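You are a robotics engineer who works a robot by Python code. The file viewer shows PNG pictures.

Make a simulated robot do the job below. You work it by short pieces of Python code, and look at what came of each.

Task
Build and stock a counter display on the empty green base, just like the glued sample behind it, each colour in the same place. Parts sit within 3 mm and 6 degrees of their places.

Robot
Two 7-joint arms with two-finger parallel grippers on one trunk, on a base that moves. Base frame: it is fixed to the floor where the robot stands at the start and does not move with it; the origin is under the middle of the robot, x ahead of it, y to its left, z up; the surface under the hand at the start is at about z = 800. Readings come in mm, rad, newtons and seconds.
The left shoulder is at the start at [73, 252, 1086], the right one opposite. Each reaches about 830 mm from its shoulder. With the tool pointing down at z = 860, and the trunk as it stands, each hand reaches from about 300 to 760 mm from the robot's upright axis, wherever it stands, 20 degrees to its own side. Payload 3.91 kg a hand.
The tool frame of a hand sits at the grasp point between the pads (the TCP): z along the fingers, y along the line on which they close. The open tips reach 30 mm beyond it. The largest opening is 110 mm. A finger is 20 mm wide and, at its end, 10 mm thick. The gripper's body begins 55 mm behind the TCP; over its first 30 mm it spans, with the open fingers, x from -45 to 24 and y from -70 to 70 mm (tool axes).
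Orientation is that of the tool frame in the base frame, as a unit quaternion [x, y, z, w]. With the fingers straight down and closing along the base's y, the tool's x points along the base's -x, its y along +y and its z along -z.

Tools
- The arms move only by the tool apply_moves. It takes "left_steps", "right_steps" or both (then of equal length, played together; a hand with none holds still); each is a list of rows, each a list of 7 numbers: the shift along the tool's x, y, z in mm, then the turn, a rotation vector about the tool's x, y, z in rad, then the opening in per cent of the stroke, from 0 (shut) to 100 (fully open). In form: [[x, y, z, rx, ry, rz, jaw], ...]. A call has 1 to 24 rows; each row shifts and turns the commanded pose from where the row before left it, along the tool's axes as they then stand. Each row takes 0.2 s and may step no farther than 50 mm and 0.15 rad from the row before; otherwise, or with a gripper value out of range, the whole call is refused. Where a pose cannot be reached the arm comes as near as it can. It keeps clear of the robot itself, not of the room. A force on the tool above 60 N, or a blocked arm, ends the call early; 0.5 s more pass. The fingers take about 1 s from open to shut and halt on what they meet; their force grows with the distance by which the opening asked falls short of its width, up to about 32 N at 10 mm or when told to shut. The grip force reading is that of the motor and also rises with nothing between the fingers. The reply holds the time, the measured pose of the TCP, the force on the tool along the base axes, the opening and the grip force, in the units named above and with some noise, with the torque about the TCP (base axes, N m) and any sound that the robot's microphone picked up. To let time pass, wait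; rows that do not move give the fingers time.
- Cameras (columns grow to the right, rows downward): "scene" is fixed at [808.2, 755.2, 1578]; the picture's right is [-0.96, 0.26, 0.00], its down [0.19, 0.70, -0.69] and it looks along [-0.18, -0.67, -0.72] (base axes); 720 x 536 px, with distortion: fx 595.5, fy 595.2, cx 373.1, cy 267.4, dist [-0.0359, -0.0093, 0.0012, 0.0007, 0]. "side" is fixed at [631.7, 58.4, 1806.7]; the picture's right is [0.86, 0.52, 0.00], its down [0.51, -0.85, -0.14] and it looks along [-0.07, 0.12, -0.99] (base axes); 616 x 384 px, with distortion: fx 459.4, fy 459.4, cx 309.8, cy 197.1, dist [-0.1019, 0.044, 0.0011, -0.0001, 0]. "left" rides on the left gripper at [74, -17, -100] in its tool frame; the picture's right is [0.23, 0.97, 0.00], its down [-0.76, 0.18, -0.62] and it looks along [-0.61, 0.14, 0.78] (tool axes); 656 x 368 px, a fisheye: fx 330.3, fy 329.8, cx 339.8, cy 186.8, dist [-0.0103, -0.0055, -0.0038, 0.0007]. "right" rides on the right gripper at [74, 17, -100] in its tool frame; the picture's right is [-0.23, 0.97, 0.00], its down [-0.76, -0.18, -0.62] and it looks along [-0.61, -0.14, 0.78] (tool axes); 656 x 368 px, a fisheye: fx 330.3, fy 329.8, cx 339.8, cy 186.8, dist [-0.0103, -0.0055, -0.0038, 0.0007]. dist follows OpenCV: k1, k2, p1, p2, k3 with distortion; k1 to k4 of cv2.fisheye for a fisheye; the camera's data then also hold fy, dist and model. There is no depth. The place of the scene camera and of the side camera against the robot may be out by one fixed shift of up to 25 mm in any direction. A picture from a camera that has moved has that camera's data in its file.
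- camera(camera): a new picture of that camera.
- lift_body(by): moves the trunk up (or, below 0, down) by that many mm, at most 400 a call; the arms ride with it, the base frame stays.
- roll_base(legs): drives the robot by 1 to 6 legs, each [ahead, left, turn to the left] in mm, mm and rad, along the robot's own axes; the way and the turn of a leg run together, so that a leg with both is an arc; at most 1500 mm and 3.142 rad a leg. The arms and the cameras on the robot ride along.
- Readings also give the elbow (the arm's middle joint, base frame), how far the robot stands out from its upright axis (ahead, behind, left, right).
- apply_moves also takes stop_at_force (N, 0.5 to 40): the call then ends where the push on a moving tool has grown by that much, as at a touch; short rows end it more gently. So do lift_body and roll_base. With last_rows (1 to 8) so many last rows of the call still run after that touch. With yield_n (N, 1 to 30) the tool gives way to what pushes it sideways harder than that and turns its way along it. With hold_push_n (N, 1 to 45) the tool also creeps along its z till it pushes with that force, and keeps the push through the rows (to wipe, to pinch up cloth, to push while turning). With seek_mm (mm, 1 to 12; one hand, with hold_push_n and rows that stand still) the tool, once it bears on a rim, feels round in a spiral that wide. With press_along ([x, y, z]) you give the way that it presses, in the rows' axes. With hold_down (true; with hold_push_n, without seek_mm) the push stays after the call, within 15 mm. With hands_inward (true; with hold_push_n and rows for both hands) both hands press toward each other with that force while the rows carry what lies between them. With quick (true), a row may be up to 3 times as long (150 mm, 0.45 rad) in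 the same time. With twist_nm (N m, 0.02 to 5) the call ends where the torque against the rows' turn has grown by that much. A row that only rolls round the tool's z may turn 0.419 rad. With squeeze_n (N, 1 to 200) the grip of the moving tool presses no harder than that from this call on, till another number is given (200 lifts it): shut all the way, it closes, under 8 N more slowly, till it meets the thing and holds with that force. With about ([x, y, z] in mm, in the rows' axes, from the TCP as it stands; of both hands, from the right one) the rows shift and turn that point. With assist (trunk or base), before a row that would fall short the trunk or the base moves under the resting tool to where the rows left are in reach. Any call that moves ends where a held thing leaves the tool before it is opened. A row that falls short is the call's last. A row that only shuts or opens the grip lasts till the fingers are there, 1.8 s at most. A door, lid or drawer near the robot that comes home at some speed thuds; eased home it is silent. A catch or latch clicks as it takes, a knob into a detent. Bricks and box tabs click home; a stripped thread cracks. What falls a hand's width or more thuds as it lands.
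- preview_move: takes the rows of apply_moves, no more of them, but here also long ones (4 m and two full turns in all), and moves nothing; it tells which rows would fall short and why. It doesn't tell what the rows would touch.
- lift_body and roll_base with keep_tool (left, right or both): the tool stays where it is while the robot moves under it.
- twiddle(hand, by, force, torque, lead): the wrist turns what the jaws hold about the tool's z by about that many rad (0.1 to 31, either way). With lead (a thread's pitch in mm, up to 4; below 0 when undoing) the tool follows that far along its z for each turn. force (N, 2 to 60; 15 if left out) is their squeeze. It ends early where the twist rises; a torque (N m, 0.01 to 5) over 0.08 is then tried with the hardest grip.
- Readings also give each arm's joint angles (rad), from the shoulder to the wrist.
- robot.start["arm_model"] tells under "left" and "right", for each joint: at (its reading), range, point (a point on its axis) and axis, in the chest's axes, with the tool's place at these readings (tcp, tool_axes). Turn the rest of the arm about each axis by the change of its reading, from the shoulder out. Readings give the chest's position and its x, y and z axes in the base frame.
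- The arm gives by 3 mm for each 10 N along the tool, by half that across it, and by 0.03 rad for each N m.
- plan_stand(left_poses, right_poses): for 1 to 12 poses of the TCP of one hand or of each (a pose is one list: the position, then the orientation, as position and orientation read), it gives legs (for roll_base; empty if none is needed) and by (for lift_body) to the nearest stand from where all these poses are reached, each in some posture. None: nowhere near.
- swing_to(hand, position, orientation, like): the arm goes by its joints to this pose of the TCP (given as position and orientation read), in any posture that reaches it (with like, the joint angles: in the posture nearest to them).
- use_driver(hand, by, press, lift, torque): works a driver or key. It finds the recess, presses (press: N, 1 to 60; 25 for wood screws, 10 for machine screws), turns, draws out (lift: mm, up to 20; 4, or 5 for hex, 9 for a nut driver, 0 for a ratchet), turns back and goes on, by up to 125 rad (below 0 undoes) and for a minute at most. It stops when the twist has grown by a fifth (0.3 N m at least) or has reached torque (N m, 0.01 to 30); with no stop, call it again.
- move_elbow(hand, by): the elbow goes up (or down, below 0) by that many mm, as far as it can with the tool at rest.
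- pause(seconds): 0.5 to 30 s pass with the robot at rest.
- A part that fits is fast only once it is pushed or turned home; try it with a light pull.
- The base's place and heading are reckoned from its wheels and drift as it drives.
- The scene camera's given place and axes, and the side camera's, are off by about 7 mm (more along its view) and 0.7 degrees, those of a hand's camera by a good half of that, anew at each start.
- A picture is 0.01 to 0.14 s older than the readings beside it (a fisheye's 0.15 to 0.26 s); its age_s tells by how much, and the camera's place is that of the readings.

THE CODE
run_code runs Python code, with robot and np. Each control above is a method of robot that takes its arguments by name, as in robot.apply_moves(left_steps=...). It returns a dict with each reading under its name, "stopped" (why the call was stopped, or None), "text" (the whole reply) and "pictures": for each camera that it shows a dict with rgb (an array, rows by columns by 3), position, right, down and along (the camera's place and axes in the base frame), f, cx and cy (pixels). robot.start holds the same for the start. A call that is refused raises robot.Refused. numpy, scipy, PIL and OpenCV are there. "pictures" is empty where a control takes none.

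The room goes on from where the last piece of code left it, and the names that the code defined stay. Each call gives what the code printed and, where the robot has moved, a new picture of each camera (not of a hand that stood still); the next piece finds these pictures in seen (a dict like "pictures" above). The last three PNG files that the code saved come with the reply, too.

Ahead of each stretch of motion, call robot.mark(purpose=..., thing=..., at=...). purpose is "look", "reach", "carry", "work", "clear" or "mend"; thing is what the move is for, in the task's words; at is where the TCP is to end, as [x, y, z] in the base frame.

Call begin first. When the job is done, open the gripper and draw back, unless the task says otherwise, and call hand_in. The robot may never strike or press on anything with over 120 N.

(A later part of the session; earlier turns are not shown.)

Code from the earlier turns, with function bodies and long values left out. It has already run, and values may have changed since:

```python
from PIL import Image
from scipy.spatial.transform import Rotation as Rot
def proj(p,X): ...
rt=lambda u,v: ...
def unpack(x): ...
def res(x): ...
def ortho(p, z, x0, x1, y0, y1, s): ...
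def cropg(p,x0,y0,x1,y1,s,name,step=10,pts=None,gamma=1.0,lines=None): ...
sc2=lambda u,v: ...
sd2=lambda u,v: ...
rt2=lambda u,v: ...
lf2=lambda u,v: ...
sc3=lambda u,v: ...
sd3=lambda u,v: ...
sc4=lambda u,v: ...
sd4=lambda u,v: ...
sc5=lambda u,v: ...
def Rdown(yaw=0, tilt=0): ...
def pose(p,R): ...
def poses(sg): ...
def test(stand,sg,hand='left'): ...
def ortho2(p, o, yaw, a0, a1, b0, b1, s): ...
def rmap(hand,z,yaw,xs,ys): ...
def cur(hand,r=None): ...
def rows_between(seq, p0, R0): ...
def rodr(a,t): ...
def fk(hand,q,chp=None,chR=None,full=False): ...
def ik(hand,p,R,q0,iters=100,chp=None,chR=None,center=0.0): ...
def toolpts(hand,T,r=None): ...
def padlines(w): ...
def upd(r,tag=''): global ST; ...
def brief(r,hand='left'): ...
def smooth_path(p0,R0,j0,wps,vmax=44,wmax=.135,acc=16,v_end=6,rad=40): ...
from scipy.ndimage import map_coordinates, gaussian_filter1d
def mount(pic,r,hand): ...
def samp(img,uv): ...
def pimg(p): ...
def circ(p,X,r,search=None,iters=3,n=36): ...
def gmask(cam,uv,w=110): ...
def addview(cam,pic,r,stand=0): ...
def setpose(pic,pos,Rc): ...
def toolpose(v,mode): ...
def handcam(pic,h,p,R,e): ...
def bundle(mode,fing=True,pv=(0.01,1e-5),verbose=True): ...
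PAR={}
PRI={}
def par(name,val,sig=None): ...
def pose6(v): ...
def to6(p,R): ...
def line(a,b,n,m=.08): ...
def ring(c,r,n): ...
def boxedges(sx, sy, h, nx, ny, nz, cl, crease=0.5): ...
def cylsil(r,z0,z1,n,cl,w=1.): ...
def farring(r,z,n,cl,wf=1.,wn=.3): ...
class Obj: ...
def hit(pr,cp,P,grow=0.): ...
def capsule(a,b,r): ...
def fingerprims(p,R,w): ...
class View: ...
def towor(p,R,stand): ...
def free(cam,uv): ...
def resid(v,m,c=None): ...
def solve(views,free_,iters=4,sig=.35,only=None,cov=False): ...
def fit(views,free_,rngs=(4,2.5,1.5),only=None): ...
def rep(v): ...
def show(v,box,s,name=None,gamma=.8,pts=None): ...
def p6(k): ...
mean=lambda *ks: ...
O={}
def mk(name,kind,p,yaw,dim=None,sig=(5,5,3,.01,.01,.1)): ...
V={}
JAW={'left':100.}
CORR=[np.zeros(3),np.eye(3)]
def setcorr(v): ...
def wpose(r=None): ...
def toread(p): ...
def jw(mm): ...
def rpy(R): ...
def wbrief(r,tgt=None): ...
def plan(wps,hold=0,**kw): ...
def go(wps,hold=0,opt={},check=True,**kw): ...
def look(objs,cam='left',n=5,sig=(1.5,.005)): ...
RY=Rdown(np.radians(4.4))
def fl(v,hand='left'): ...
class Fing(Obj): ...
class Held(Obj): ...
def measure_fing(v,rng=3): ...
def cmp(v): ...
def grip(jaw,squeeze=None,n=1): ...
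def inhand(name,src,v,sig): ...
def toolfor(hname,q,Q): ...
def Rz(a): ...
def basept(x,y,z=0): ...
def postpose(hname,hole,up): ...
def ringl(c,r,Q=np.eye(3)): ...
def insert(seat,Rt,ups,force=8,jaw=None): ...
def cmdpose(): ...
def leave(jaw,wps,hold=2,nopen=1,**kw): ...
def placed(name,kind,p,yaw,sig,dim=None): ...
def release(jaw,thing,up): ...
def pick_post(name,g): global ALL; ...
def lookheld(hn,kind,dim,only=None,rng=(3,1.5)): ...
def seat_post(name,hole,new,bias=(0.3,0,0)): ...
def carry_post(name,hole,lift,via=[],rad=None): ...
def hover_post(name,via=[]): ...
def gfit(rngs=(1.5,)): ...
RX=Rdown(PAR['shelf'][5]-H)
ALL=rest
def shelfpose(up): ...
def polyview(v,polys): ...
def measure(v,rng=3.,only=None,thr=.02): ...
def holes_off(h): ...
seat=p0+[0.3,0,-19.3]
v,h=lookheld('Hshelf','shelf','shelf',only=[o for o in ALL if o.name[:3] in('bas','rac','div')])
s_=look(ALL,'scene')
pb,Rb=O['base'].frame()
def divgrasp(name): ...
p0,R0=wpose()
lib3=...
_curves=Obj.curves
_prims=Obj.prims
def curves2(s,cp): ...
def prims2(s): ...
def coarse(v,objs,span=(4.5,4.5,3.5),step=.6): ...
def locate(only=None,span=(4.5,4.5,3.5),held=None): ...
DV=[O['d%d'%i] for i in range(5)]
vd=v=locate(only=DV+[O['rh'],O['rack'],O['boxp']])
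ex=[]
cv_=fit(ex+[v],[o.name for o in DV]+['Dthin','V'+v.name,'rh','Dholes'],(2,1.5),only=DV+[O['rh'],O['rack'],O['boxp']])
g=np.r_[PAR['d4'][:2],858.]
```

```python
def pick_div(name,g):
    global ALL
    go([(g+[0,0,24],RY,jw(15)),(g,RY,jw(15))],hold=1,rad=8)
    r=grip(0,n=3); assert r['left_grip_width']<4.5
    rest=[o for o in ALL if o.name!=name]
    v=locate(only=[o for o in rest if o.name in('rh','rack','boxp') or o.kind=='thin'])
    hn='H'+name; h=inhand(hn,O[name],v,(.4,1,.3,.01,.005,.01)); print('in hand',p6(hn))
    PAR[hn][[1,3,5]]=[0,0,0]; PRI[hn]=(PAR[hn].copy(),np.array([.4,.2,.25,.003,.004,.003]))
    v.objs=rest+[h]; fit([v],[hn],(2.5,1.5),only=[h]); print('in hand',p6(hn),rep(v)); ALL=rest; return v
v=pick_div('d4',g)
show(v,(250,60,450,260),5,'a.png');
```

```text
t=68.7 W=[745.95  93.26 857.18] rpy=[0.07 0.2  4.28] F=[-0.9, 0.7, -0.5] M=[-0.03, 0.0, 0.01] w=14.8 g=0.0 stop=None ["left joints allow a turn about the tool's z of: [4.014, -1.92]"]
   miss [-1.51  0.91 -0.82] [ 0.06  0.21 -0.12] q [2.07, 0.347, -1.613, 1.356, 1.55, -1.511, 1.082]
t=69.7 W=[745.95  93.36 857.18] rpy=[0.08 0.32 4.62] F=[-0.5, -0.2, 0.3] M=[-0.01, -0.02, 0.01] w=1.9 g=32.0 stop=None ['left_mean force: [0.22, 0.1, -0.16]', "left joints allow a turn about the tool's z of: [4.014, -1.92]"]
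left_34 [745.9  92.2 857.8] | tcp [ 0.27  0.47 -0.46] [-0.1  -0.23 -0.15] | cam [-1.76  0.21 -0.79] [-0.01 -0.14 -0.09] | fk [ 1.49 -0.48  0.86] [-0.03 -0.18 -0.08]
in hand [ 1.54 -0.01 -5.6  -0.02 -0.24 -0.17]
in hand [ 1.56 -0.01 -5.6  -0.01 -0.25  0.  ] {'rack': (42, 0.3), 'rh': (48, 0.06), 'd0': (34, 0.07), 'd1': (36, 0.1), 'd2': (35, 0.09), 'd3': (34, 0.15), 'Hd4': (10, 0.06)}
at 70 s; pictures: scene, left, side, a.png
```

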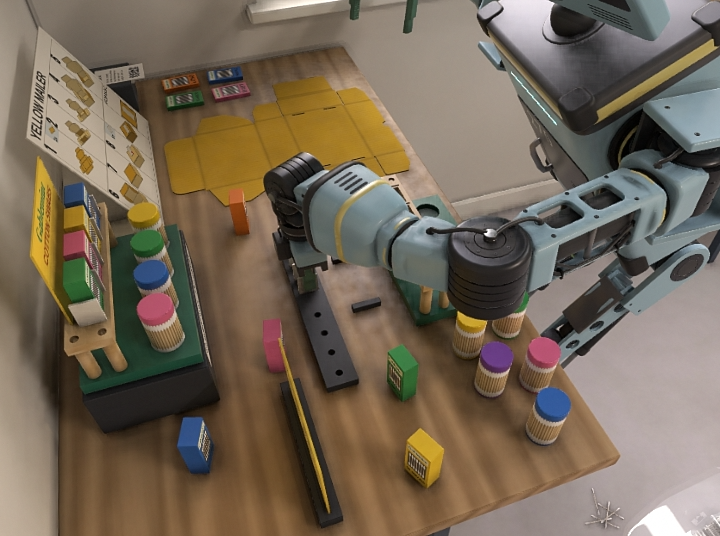

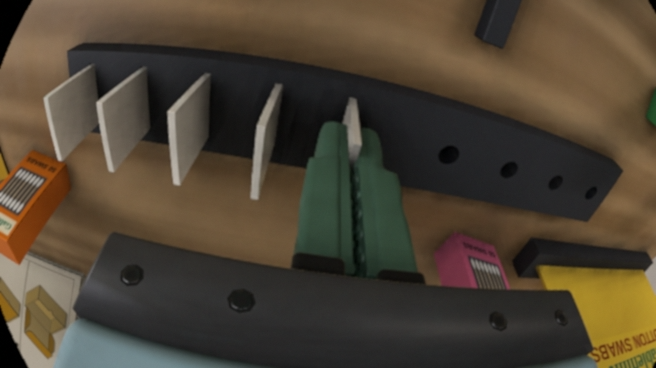

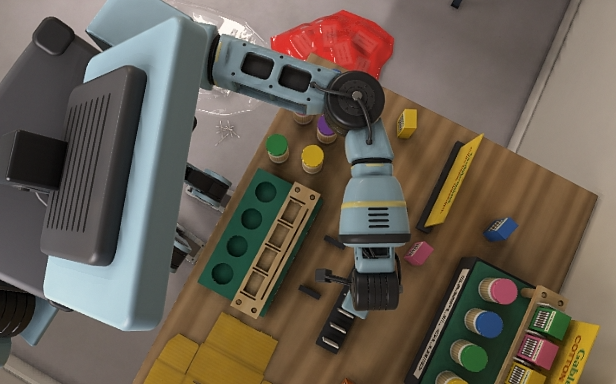

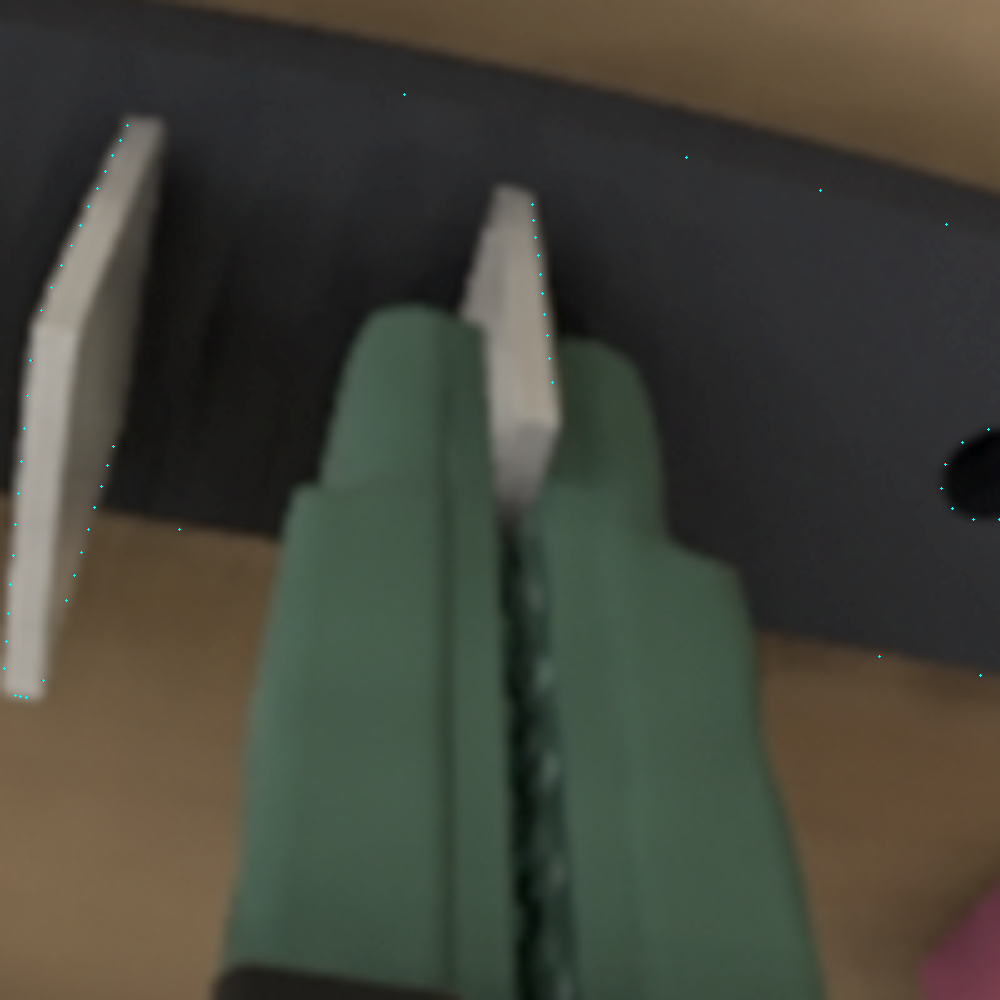

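```python
def shelfpt(x,y,z=0): p,R=O['shelf2'].frame(); return p+R@[x,y,z]
def slotpose(hn,i,top):
    p,R=O['shelf2'].frame(); return toolfor(hn,shelfpt(PAR['Dshelf'][3],(i-2)*PAR['Dshelf'][4],top),R)
def carry_div(name,i,top):
    hn='H'+name; tg,Rt=slotpose(hn,i,top); p0,R0=wpose(); z=tg[2]+26
    robot.mark(purpose='carry',thing='divider',at=toread(slotpose(hn,i,40)[0]))
    go([(np.r_[p0[:2],z],R0,0),(np.r_[tg[:2],z],Rt,0),(tg,Rt,0)],hold=3,rad=[85,22])
    v=locate(only=[o for o in ALL if o.name in('base','shelf2') or o.name.startswith('sd')],held=(hn,'thin','thin')); print(rep(v)); return v
v=carry_div('d4',4,57); h=v.objs[-1]
s_=look(ALL+[h],'scene')
def outline(h):
    q,Q=h.frame(); a,b,c=PAR['D'+h.dim][:3]*[.5,.5,1]
    return [np.array([[-a,t*b,0],[a,t*b,0],[a,t*b,-c],[-a,t*b,-c],[-a,t*b,0]])@Q.T+q for t in(1,-1)]
cropg(v.cam(),280,50,420,200,7,'a.png',lines=outline(h),gamma=.8)
a=cropg(s_.cam(),405,220,465,290,10,None,gamma=.7);b=cropg(s_.cam(),405,220,465,290,10,None,lines=outline(h),gamma=.7)
Image.fromarray(np.hstack([a,b])).save('b.png')
```

```text
t=72.4 W=[550.33 169.6  959.09] rpy=[0.02 0.23 4.48] F=[0.3, 0.9, -1.0] M=[0.01, 0.0, 0.04] w=1.9 g=31.6 stop=None ['left_mean force: [0.02, -0.28, -0.3]', "left joints allow a turn about the tool's z of: [4.538, -1.396]"]
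   miss [ 2.52  1.85 -0.56] [ 0.01 -0.02  0.09] q [2.231, 0.801, -1.466, 2.241, 1.761, -1.669, 1.532]
left_35 [550.9 168.9 959.3] | tcp [ 0.89 -0.25 -0.29] [-0.08 -0.04 -0.08] | cam [-1.54  0.62 -0.84] [-0.02  0.13 -0.11] | fk [-0.69  0.09 -0.23] [-0.04  0.07  0.01]
{'base': (7, 0.12), 'shelf2': (202, 0.13)}
at 72 s; pictures: scene, left, side, a.png, b.png
```

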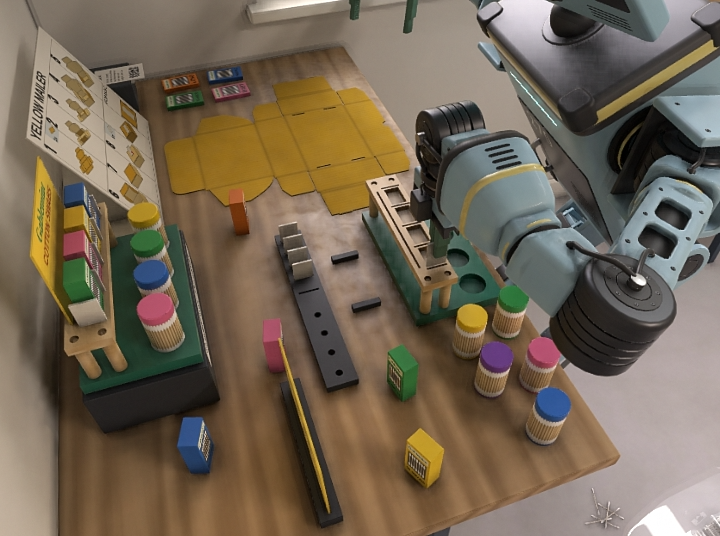

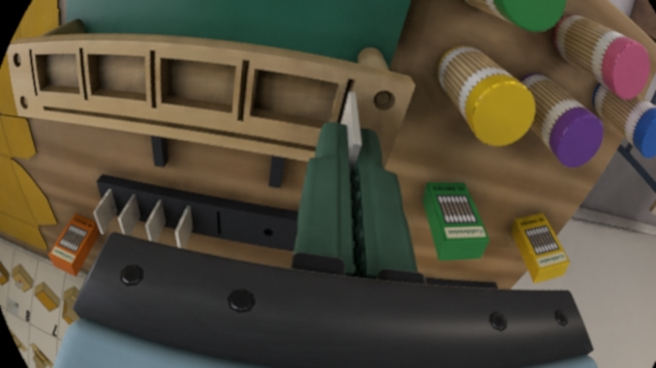

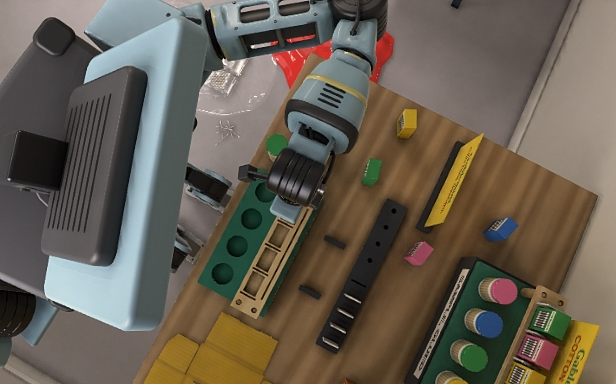

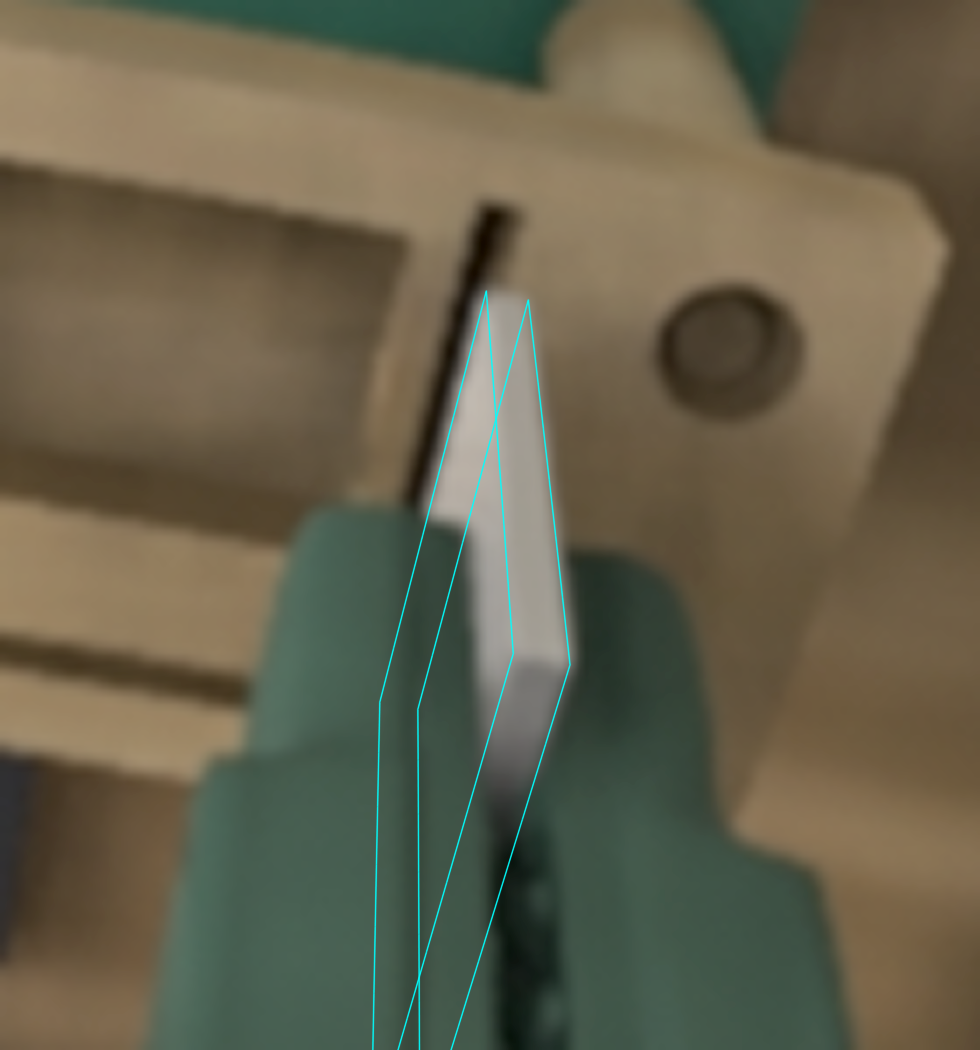

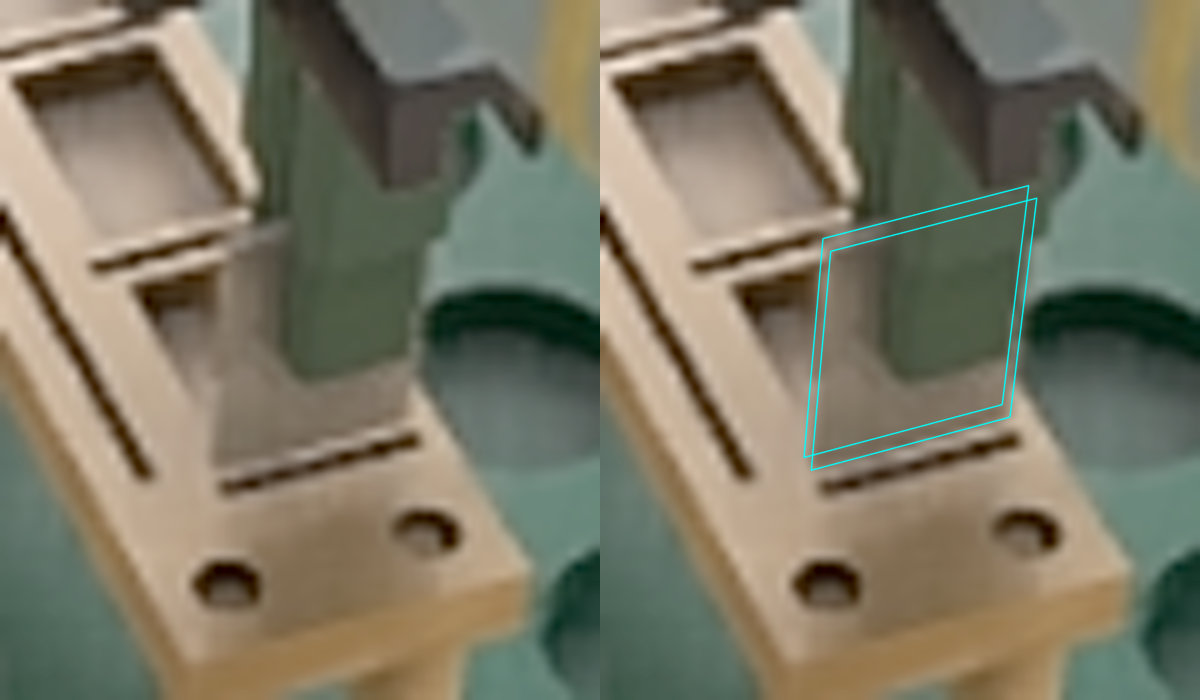

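```python
def curves3(s,cp):
    P,T,W,K=curves2(s,cp)
    if s.kind=='shelf' and np.linalg.norm(cp-s.frame()[0])<330: W=np.where(K==2,0,W)
    return P,T,W,K
Obj.curves=curves3
def fitheld(v,grow=.6):
    h=v.objs[-1]; v.robprims=lambda:[(k,c,R,hh-(2-grow)) for k,c,R,hh in fingerprims(*v.tool(),v.r['left_grip_width']+1)]
    fit([v],[h.name],(2,1.5),only=[h]); del v.robprims; return h
def slot_off(v,i):
    h=v.objs[-1]; q,Q=h.frame(); p,R=O['shelf2'].frame()
    d=R.T@(q+Q@[0,0,-48]-shelfpt(PAR['Dshelf'][3],(i-2)*PAR['Dshelf'][4])); a=np.degrees(Rot.from_matrix(R.T@Q).as_rotvec())
    print('bottom - slot',d,'angles',a,'in hand',p6(h.name),rep(v)); return d,a
SH=[O['shelf2'],O['base']]
fit([v],['V'+v.name],(1.5,1.5),only=SH); setcorr(v); fitheld(v); slot_off(v,4)
tg,Rt=slotpose('Hd4',4,48+2.5); p0,R0=wpose()
r=go([(tg,R0,0)],hold=3,acc=3,v_end=2)
v=locate(only=SH,held=('Hd4','thin','thin')); fitheld(v); d,a=slot_off(v,4)
show(v,(280,50,420,200),7,'a.png');
```

```text
bottom - slot [3.11 0.88 8.58] angles [0.02 0.14 0.15] in hand [ 1.55 -0.03 -5.61 -0.03 -0.28  0.01] {'base': (7, 0.14), 'shelf2': (153, 0.21), 'Hd4': (22, 0.04)}
t=73.5 W=[547.09 167.16 953.14] rpy=[0.05 0.41 4.54] F=[-0.3, -0.4, 0.1] M=[-0.01, 0.02, 0.02] w=1.9 g=31.7 stop=None ['left_mean force: [0.16, 0.01, 0.15]', "left joints allow a turn about the tool's z of: [4.538, -1.396]"]
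   miss [-0.73 -0.6  -0.02] [ 0. -0. -0.] q [2.22, 0.803, -1.471, 2.258, 1.747, -1.66, 1.545]
left_37 [547.6 168.5 953.4] | tcp [ 1.4   1.07 -0.08] [-0.09 -0.05 -0.06] | cam [-0.39  0.51 -0.24] [-0.01 -0.02 -0.05] | fk [-0.46  0.54 -0.42] [0.01 0.15 0.03]
bottom - slot [-0.2   0.8   2.73] angles [0.02 0.11 0.17] in hand [ 1.65  0.01 -5.59 -0.02 -0.3  -0.01] {'base': (7, 0.14), 'shelf2': (153, 0.21), 'Hd4': (22, 0.08)}
at 74 s; pictures: scene, left, side, a.png
```

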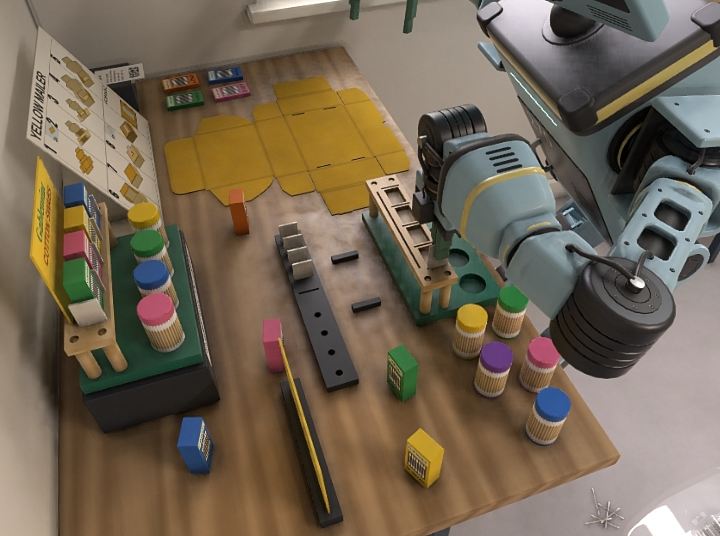

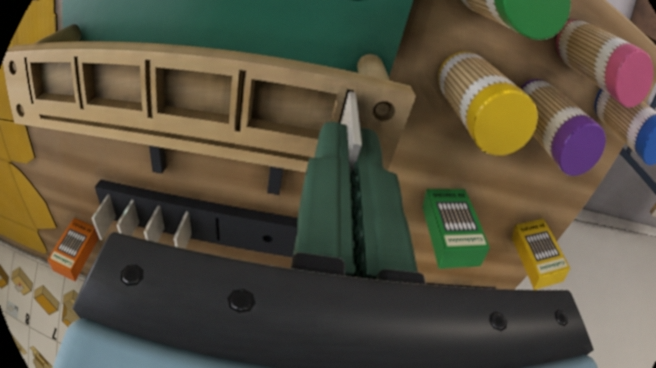

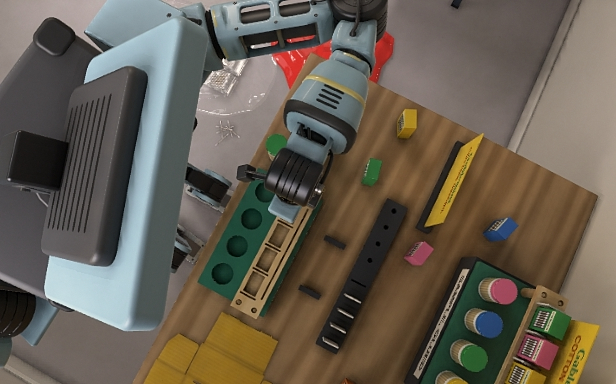

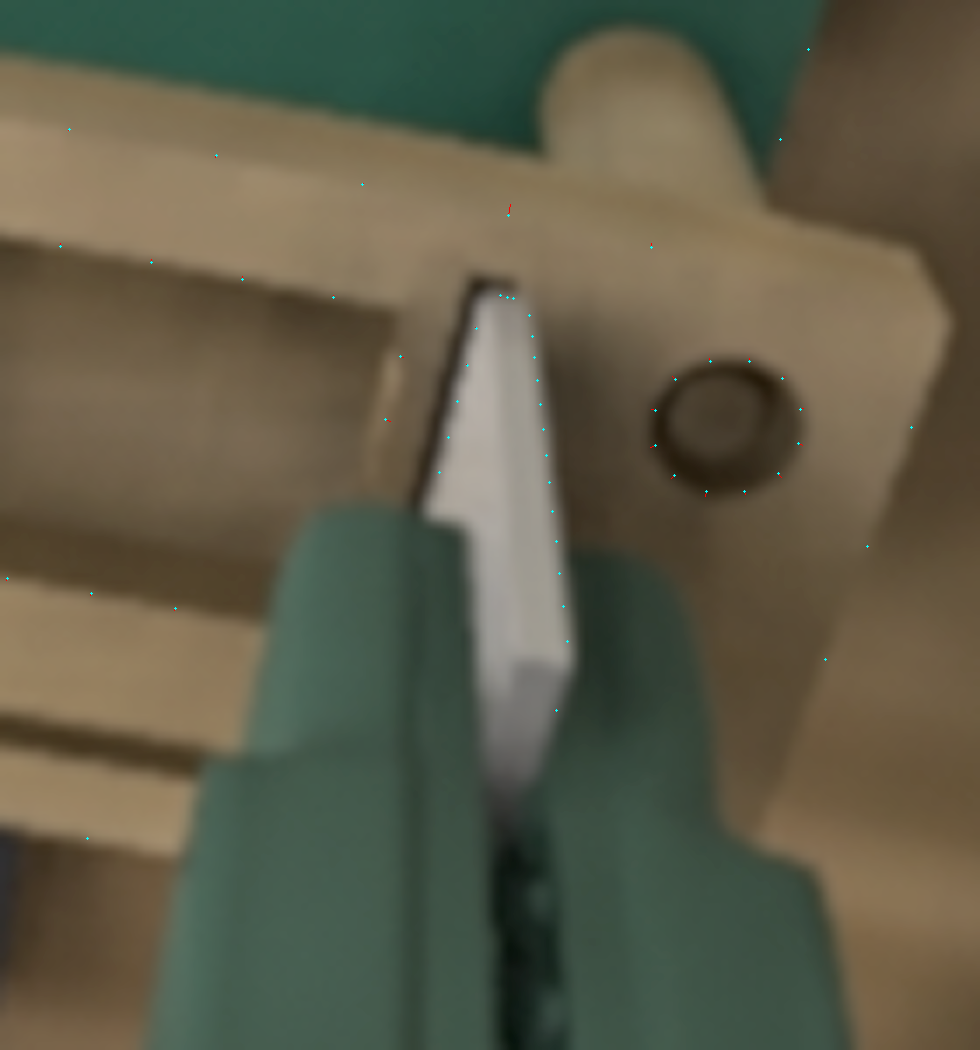

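```python
def nudge(dw,n=1,hold=3,drot=None,**opt):
    p0,R0=wpose(); d=R0.T@np.array(dw,float)/n; rv=np.zeros(3) if drot is None else R0.T@np.array(drot,float)/n; j=JAW['left']
    r=upd(robot.apply_moves(left_steps=[[*map(float,d),*map(float,rv),j]]*n+[[0,0,0,0,0,0,j]]*hold,**opt)); wbrief(r); return r
Rs=O['shelf2'].frame()[1]
nudge(Rs@[-d[0],-d[1],-(d[2]-1.2)])
v=locate(only=SH,held=('Hd4','thin','thin')); fitheld(v); d,a=slot_off(v,4)
```

```text
t=74.4 W=[548.87 167.5  952.57] rpy=[0.04 0.41 4.57] F=[0.3, 0.2, 0.6] M=[-0.01, 0.0, -0.01] w=1.9 g=32.5 stop=None ['left_mean force: [0.09, 0.02, -0.38]', "left joints allow a turn about the tool's z of: [4.538, -1.396]"]
left_38 [547.4 167.4 952.2] | tcp [-0.1   0.94 -0.47] [-0.07 -0.05 -0.07] | cam [-1.07  1.77  0.16] [0.03 0.01 0.03] | fk [0.71 1.34 0.45] [0.   0.09 0.  ]
bottom - slot [-0.34 -0.25  1.57] angles [0.04 0.07 0.15] in hand [ 1.77  0.04 -5.56 -0.01 -0.34 -0.01] {'base': (7, 0.12), 'shelf2': (152, 0.23), 'Hd4': (22, 0.08)}
at 74 s; pictures: scene, side
```

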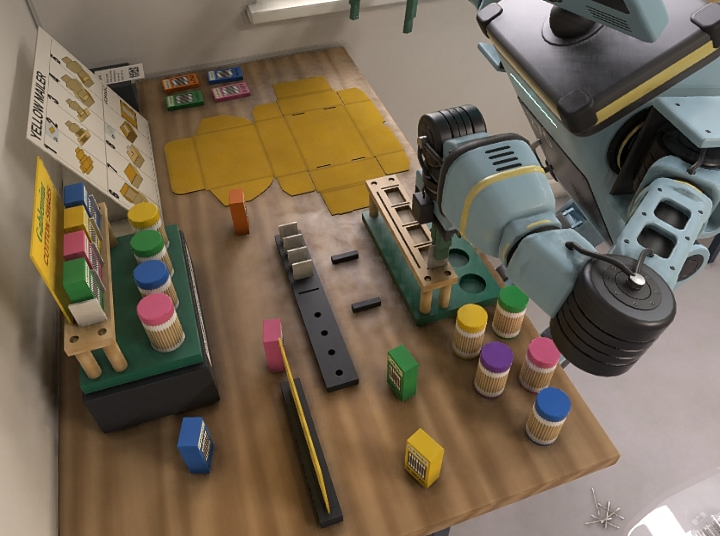

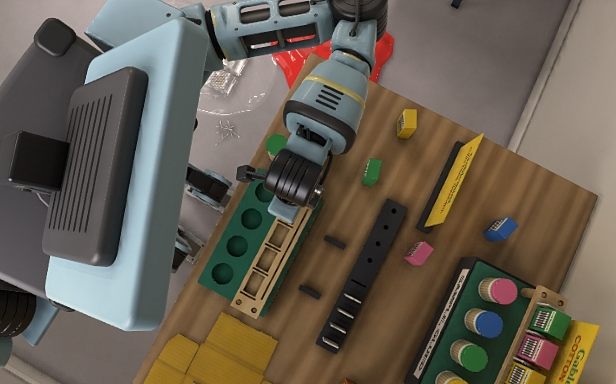

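```python
def slide(dxy,downs,force=5):
    p0,R0=wpose(); Rs=O['shelf2'].frame()[1]; j=JAW['left']; b=p0+Rs@[dxy[0],dxy[1],0]
    r=upd(robot.apply_moves(left_steps=rows_between([(b-[0,0,z],R0,j) for z in downs],p0,R0),stop_at_force=force)); wbrief(r); return r
r=slide((.45,.2),[.5,1.5,3,5,7,9,11,12.5,12.5,12.5])
v=locate(only=SH,held=('Hd4','thin','thin')); d,a=slot_off(v,4)
```

```text
t=76.6 W=[547.26 168.67 941.28] rpy=[-0.06  0.3   4.56] F=[0.6, -0.1, 0.9] M=[0.03, 0.03, 0.0] w=1.9 g=32.4 stop=stopped in row 8 (left hand): the force on the tool changed by as much as was asked; the commanded pose now lies on the row's line, as far along as the tool got ["left joints allow a turn about the tool's z of: [4.538, -1.396]", "stopped in row 8 (left hand): the force on the tool changed by as much as was asked; the commanded pose now lies on the row's line, as far along as the tool got"]
left_39 [548.6 167.6 942.6] | tcp [ 1.19 -0.14  0.83] [ 0.02 -0.03 -0.11] | cam [-0.5   1.89 -0.96] [ 0.02 -0.01 -0.1 ] | fk [1.37 1.42 0.01] [-0.    0.01 -0.03]
bottom - slot [ 0.96 -0.14 -8.04] angles [ 0.02 -0.03  0.11] in hand [ 1.77  0.04 -5.56 -0.01 -0.34 -0.01] {'base': (6, 0.1), 'shelf2': (138, 0.28)}
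at 77 s; pictures: scene, left, side
```

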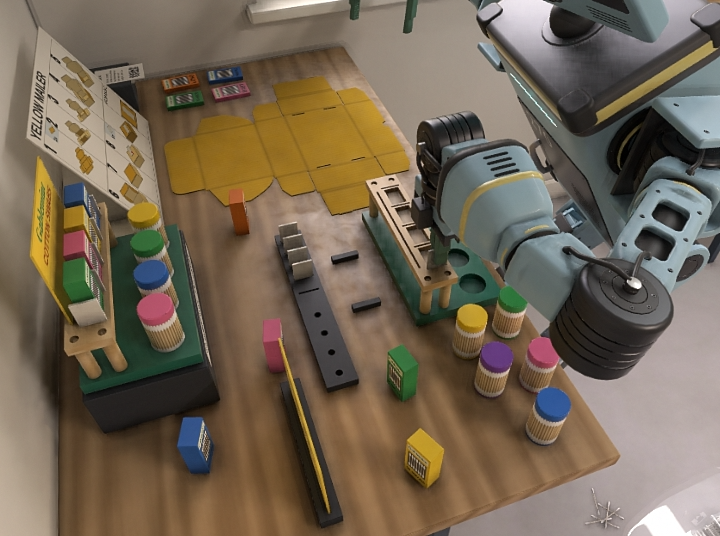

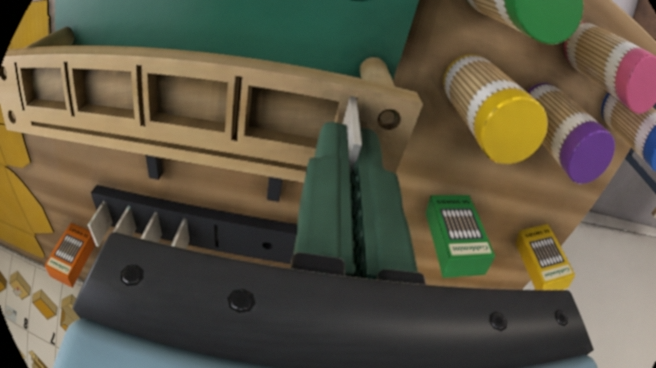

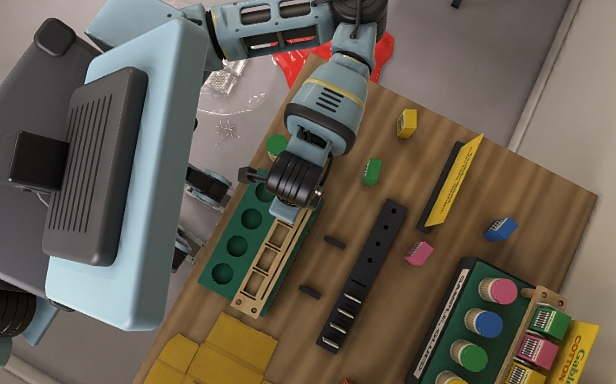

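```python
def div_done(i):
    p,R=O['shelf2'].frame(); o=Obj('sd%d'%i,'thin',[*shelfpt(PAR['Dshelf'][3],(i-2)*PAR['Dshelf'][4],40),0,0,PAR['shelf2'][5]],(.5,.8,.3,.02,.002,.006)); O[o.name]=o; ALL.append(o)
def hover_div(name):
    release(jw(15),'divider',40)
    g=np.r_[PAR[name][:2],858.]; p0,R0=wpose()
    robot.mark(purpose='reach',thing='divider',at=toread(g))
    r=go([(p0+[0,0,52],RY,jw(15)),(g+[0,0,105],RY,jw(15)),(g+[0,0,38],RY,jw(15))],hold=3,rad=[20,55])
    v=locate(only=[o for o in ALL if o.name in('rh','rack','boxp') or(o.kind=='thin' and o.name[0]=='d')]); print(rep(v)); print('off',v.tool()[0]-g,rpy(v.tool()[1])); return g
def carry_div(name,i,top,bias=(0,0,0)):
    hn='H'+name; tg,Rt=slotpose(hn,i,top); tg=tg+bias; p0,R0=wpose(); z=tg[2]+26
    robot.mark(purpose='carry',thing='divider',at=toread(slotpose(hn,i,40)[0]))
    go([(np.r_[p0[:2],z],R0,0),(np.r_[tg[:2],z],Rt,0),(tg,Rt,0)],hold=3,rad=[85,22])
    v=locate(only=SH,held=(hn,'thin','thin')); fitheld(v); return v,slot_off(v,i)
div_done(4)
g=hover_div('d3'); v=pick_div('d3',g)
v,(d,a)=carry_div('d3',3,55,bias=(-1,-.5,0))
show(v,(280,50,420,200),7,'a.png');
```

```text
t=77.2 W=[548.46 167.59 942.57] rpy=[0.15 0.43 4.52] F=[0.2, 0.2, 0.1] M=[0.03, -0.02, 0.02] w=14.6 g=0.1 stop=None ['left_mean force: [0.05, 0.19, -0.11]', "left joints allow a turn about the tool's z of: [4.538, -1.396]"]
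t=79.8 W=[749.36  56.84 898.07] rpy=[-0.22 -0.13  4.52] F=[-0.7, 0.5, -0.1] M=[-0.01, -0.02, 0.01] w=14.6 g=0.0 stop=None ['left_mean force: [-0.23, -0.32, -0.24]', "left joints allow a turn about the tool's z of: [4.014, -1.92]"]
   miss [-0.62 -1.52  2.07] [-0.21 -0.15  0.12] q [2.122, 0.258, -1.576, 1.295, 1.581, -1.569, 1.114]
left_40 [748.1  57.  897.3] | tcp [-0.03 -0.02  0.07] [ 0.02 -0.16 -0.13] | cam [-2.18  0.42  0.74] [-0.02 -0.12 -0.09] | fk [0.41 0.14 0.21] [-0.12 -0.12  0.03]
{'rack': (46, 0.24), 'boxp': (15, 0.24), 'rh': (48, 0.05), 'd0': (36, 0.11), 'd1': (36, 0.1), 'd2': (34, 0.14), 'd3': (19, 0.1)}
off [-1.85 -1.4  39.32] [-0.22 -0.26  4.49]
t=80.8 W=[751.03  59.76 857.42] rpy=[0.02 0.18 3.92] F=[-0.2, -0.4, 0.7] M=[0.01, -0.01, -0.03] w=14.6 g=0.0 stop=None ["left joints allow a turn about the tool's z of: [4.014, -1.92]"]
   miss [ 1.05  1.4  -0.58] [ 0.01  0.19 -0.48] q [2.054, 0.253, -1.595, 1.271, 1.536, -1.52, 1.089]
t=81.8 W=[750.93  59.66 857.32] rpy=[0.13 0.07 4.04] F=[0.6, -0.6, -0.4] M=[0.0, -0.01, 0.01] w=2.0 g=31.8 stop=None ['left_mean force: [0.05, -0.15, -0.11]', "left joints allow a turn about the tool's z of: [4.014, -1.92]"]
left_41 [750.1  58.8 856.5] | tcp [-0.82 -0.92 -0.72] [-0.   -0.23 -0.19] | cam [-0.76  0.51 -0.49] [ 0.04 -0.12 -0.13] | fk [-0.43 -0.6  -0.61] [-0.03 -0.09 -0.11]
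in hand [-0.19 -0.41 -4.45 -0.01  0.01  0.31]
in hand [-0.1  -0.06 -4.45 -0.02 -0.01  0.01] {'rack': (46, 0.22), 'boxp': (9, 0.31), 'rh': (48, 0.07), 'd0': (36, 0.12), 'd1': (36, 0.07), 'd2': (34, 0.11), 'Hd3': (11, 0.06)}
t=84.5 W=[550.59 113.52 957.23] rpy=[ 0.44 -0.13  4.44] F=[0.0, 0.3, 0.1] M=[-0.01, 0.0, -0.01] w=2.0 g=31.5 stop=None ['left_mean force: [-0.09, -0.03, -0.27]', "left joints allow a turn about the tool's z of: [4.538, -1.396]"]
   miss [-1.91 -1.01  0.74] [ 0.43 -0.11  0.06] q [2.258, 0.621, -1.491, 2.176, 1.763, -1.644, 1.646]
left_42 [552.1 115.  957.7] | tcp [ 0.73  0.51 -0.2 ] [-0.09 -0.02 -0.06] | cam [0.17 1.71 0.48] [ 0.08 -0.04 -0.12] | fk [0.79 0.75 0.78] [ 0.   -0.12 -0.06]
bottom - slot [-1.3   0.42  8.28] angles [0.39 0.04 0.18] in hand [ 0.01 -0.02 -4.43  0.01 -0.04  0.01] {'base': (15, 0.23), 'shelf2': (155, 0.22), 'Hd3': (22, 0.07)}
at 85 s; pictures: scene, left, side, a.png
```

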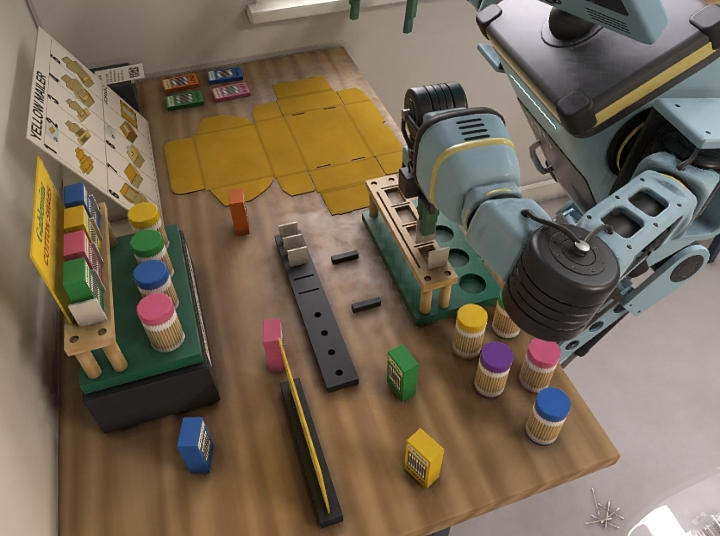

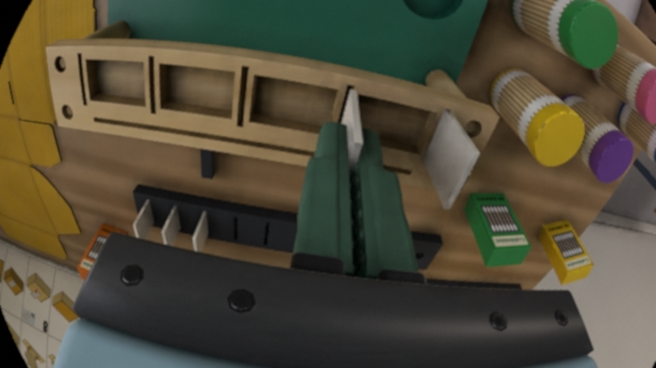

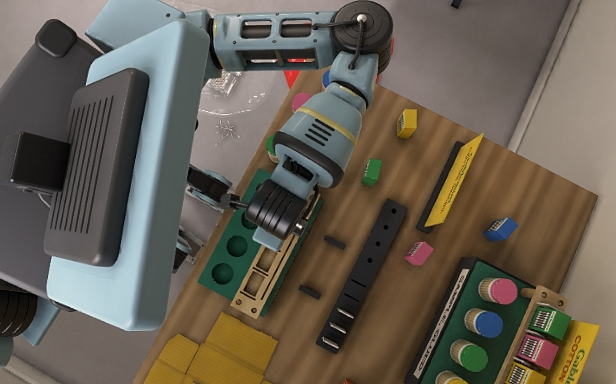

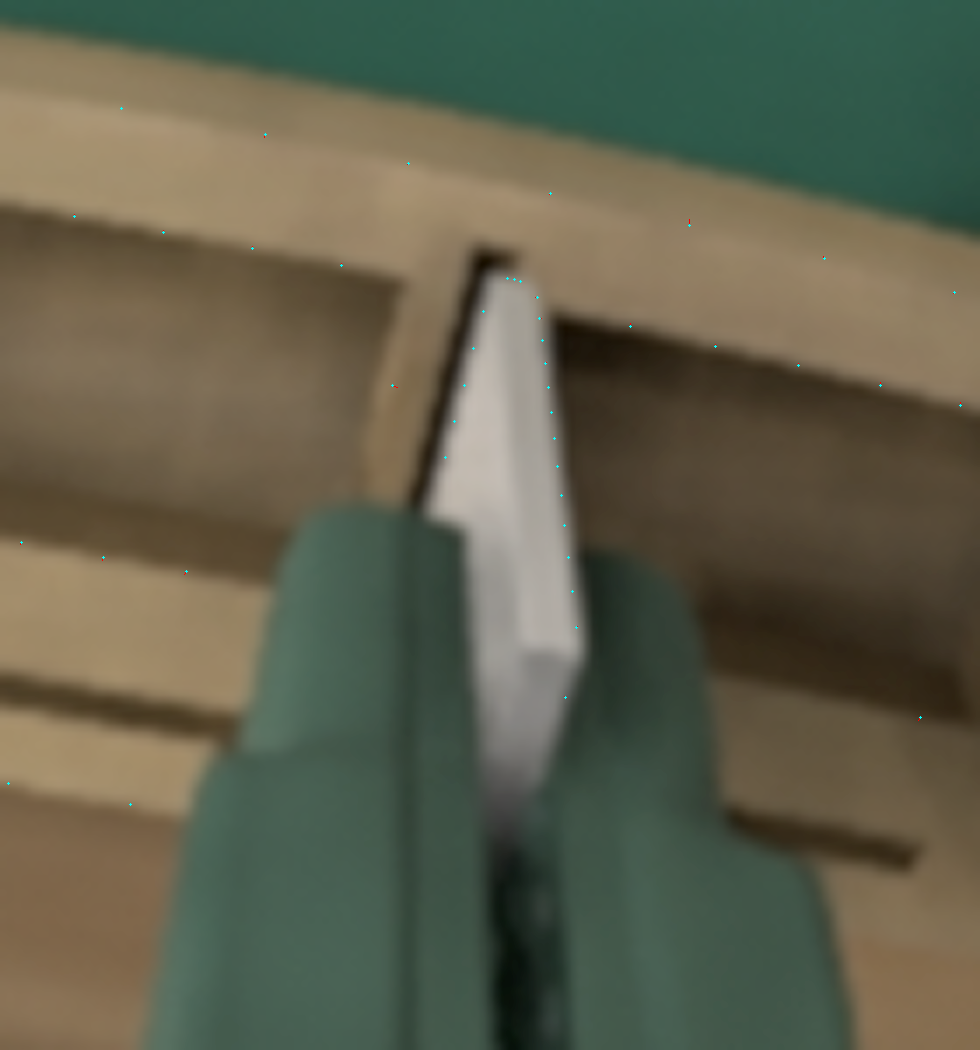

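```python
def seat_div(name,i,d,aim=(.3,0)):
    hn='H'+name; Rs=O['shelf2'].frame()[1]
    for k in range(3):
        e=np.array(aim)-d[:2]
        if k>0 and abs(e[0])<.8 and abs(e[1])<.55 and d[2]<3: break
        dz=max(d[2]-(2. if k==0 else 1.),0)
        nudge(Rs@[e[0],e[1],-dz],n=2 if dz>3 else 1)
        v=locate(only=SH,held=(hn,'thin','thin')); d,a=slot_off(v,i)
    e=np.array(aim)-d[:2]; z0=d[2]
    r=slide(e*.9,[z0*.35,z0*.9,z0+1.5,z0+4,z0+6.5,z0+9,z0+11,z0+11,z0+11])
    v=locate(only=SH,held=(hn,'thin','thin')); d,a=slot_off(v,i)
    ok=d[2]<-7.2
    if ok: div_done(i)
    return ok,d
ok,d=seat_div('d3',3,d); print(ok)
```

```text
t=85.6 W=[553.94 115.16 951.15] rpy=[0.38 0.09 4.57] F=[-0.1, 1.3, 0.1] M=[0.01, 0.0, -0.01] w=2.0 g=31.7 stop=None ['left_mean force: [-0.09, -0.22, 0.02]', "left joints allow a turn about the tool's z of: [4.538, -1.396]"]
left_43 [554.5 114.2 951.4] | tcp [ 1.26 -0.45  0.08] [-0.1   0.01 -0.09] | cam [-0.52  0.17  0.17] [ 0.07 -0.02 -0.07] | fk [ 0.76  0.4  -0.11] [ 0.01  0.04 -0.03]
bottom - slot [ 0.94 -0.53  1.96] angles [0.38 0.07 0.15] in hand [ 0.01 -0.02 -4.43  0.01 -0.04  0.01] {'base': (15, 0.26), 'shelf2': (155, 0.22)}
t=87.7 W=[555.57 113.09 941.23] rpy=[0.36 0.12 4.53] F=[-0.6, 0.4, 0.4] M=[0.02, -0.04, 0.01] w=2.0 g=31.6 stop=stopped in row 8 (left hand): the force on the tool changed by as much as was asked; the commanded pose now lies on the row's line, as far along as the tool got ["left joints allow a turn about the tool's z of: [4.538, -1.396]", "stopped in row 8 (left hand): the force on the tool changed by as much as was asked; the commanded pose now lies on the row's line, as far along as the tool got"]
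left_44 [554.1 114.2 941.1] | tcp [-0.2   0.64 -0.07] [-0.11 -0.07 -0.13] | cam [-0.41  0.31  0.56] [ 0.04 -0.06 -0.2 ] | fk [ 0.59  1.33 -0.25] [-0.03 -0.05 -0.11]
bottom - slot [ 0.66 -0.51 -8.39] angles [ 0.37 -0.01  0.11] in hand [ 0.01 -0.02 -4.43  0.01 -0.04  0.01] {'base': (15, 0.53), 'shelf2': (153, 0.21)}
True
at 88 s; pictures: scene, left, side
```

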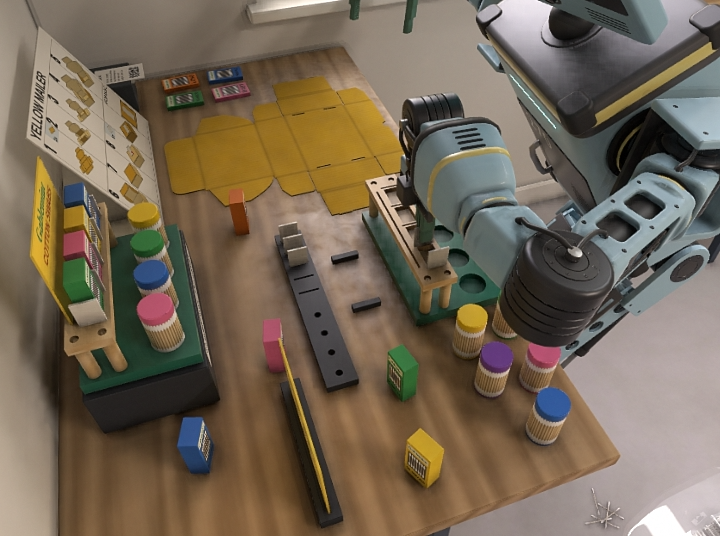

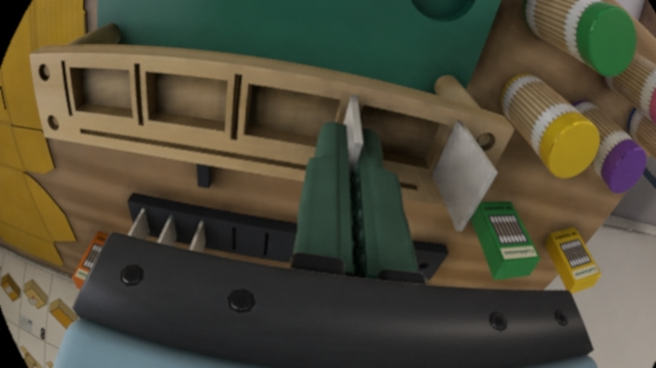

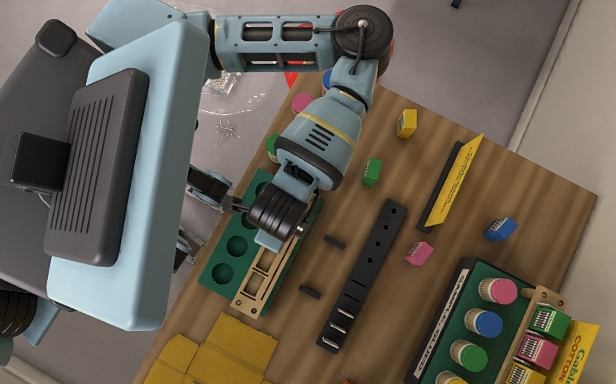

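```python
g=hover_div('d2'); v=pick_div('d2',g)
v,(d,a)=carry_div('d2',2,55)
assert np.abs(d[:2]).max()<5 and 3<d[2]<12
ok,d=seat_div('d2',2,d); print(ok)
```

```text
t=88.3 W=[554.11 114.09 941.08] rpy=[0.35 0.03 4.49] F=[-0.7, 0.3, 0.0] M=[-0.02, -0.02, 0.0] w=15.0 g=0.1 stop=None ['left_mean force: [0.0, 0.06, 0.67]', "left joints allow a turn about the tool's z of: [4.538, -1.396]"]
t=91.0 W=[752.56  24.23 896.88] rpy=[-0.22  0.17  4.49] F=[0.5, -0.3, -0.3] M=[0.04, 0.0, 0.03] w=15.0 g=0.0 stop=None ['left_mean force: [0.03, 0.09, -0.03]', "left joints allow a turn about the tool's z of: [4.014, -1.92]"]
   miss [ 0.03 -0.2   0.88] [-0.23  0.15  0.09] q [2.107, 0.155, -1.578, 1.187, 1.58, -1.566, 1.108]
left_45 [751.5  23.9 897.5] | tcp [-1.25  0.26  0.57] [-0.08 -0.13 -0.14] | cam [-1.96  0.7  -1.45] [ 0.06 -0.04 -0.14] | fk [-0.11  0.19  0.58] [-0.11 -0.09  0.07]
{'rack': (47, 0.33), 'boxp': (19, 0.28), 'rh': (48, 0.07), 'd0': (35, 0.16), 'd1': (35, 0.17), 'd2': (19, 0.11)}
off [-1.02 -0.57 39.51] [-0.19  0.11  4.48]
t=92.1 W=[751.8   25.75 856.91] rpy=[ 0.15 -0.02  4.37] F=[0.2, 0.0, -0.3] M=[-0.01, 0.02, 0.02] w=15.0 g=0.1 stop=None ["left joints allow a turn about the tool's z of: [4.014, -1.92]"]
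   miss [-0.72  1.33 -1.09] [ 0.15 -0.01 -0.03] q [2.042, 0.147, -1.6, 1.164, 1.527, -1.517, 1.098]
t=93.3 W=[751.7   25.55 856.91] rpy=[ 0.14 -0.13  4.37] F=[-0.8, 0.2, -0.2] M=[0.0, 0.01, 0.0] w=2.7 g=31.6 stop=None ['left_mean force: [0.16, 0.01, 0.18]', "left joints allow a turn about the tool's z of: [4.014, -1.92]"]
left_46 [753.3  24.8 856.6] | tcp [ 0.33 -0.45  0.3 ] [-0.01 -0.19 -0.04] | cam [-1.36  0.79  0.43] [-0.12 -0.23 -0.11] | fk [-0.67 -0.14  0.07] [-0.13 -0.22 -0.1 ]
in hand [-0.8  -0.37 -4.61 -0.07  0.2  -0.12]
in hand [-0.81  0.01 -4.61 -0.02  0.18 -0.  ] {'rack': (47, 0.38), 'boxp': (9, 0.44), 'rh': (48, 0.08), 'd0': (36, 0.1), 'd1': (34, 0.16), 'Hd2': (11, 0.11)}
t=96.0 W=[560.58  60.81 956.45] rpy=[-0.14 -0.19  4.13] F=[-0.7, 0.4, 0.0] M=[0.01, -0.01, -0.01] w=2.7 g=31.6 stop=None ['left_mean force: [-0.4, 0.13, 0.21]', "left joints allow a turn about the tool's z of: [4.712, -1.571]"]
   miss [ 2.32 -1.31 -0.2 ] [-0.16 -0.02 -0.27] q [2.217, 0.456, -1.494, 2.068, 1.717, -1.63, 1.691]
left_47 [559.4  61.9 956. ] | tcp [-0.83  0.66 -0.18] [-0.03 -0.07 -0.12] | cam [-0.7   0.34 -0.95] [ 0.15 -0.17 -0.11] | fk [-1.68  0.48 -1.07] [ 0.03  0.01 -0.05]
bottom - slot [ 1.15 -0.36  6.32] angles [-0.1   0.1  -0.34] in hand [-0.72  0.03 -4.6   0.05  0.17 -0.  ] {'base': (23, 0.14), 'shelf2': (138, 0.28), 'Hd2': (24, 0.11)}
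t=97.1 W=[557.33  61.82 952.97] rpy=[-0.27 -0.18  4.05] F=[-0.3, -0.2, -0.4] M=[-0.02, -0.02, -0.01] w=2.7 g=31.5 stop=None ['left_mean force: [0.27, -0.11, -0.4]', "left joints allow a turn about the tool's z of: [4.712, -1.571]"]
left_48 [558.9  62.  952.3] | tcp [ 0.75  0.81 -0.8 ] [ 0.05 -0.02 -0.08] | cam [-0.89  1.87 -1.04] [-0.   -0.05  0.07] | fk [-1.22  0.8  -0.99] [ 0.01 -0.06 -0.01]
bottom - slot [ 0.68 -0.31  2.7 ] angles [-0.14  0.04 -0.31] in hand [-0.72  0.03 -4.6   0.05  0.17 -0.  ] {'base': (25, 0.13), 'shelf2': (133, 0.3)}
t=99.3 W=[557.1   62.27 940.05] rpy=[-0.19 -0.13  4.09] F=[0.3, -0.2, 0.7] M=[-0.03, 0.03, -0.01] w=2.7 g=32.0 stop=stopped in row 8 (left hand): the force on the tool changed by as much as was asked; the commanded pose now lies on the row's line, as far along as the tool got ["left joints allow a turn about the tool's z of: [4.712, -1.222]", "stopped in row 8 (left hand): the force on the tool changed by as much as was asked; the commanded pose now lies on the row's line, as far along as the tool got"]
left_49 [558.   62.4 941.1] | tcp [1.66 0.94 0.3 ] [ 0.03  0.04 -0.09] | cam [-1.    0.11 -0.94] [ 0.02 -0.07 -0.05] | fk [-0.78  0.61 -0.76] [-0.01 -0.02 -0.  ]
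bottom - slot [-0.22  0.17 -8.5 ] angles [-0.15  0.1  -0.31] in hand [-0.72  0.03 -4.6   0.05  0.17 -0.  ] {'base': (27, 0.13), 'shelf2': (132, 0.27)}
True
at 99 s; pictures: scene, left, side
```

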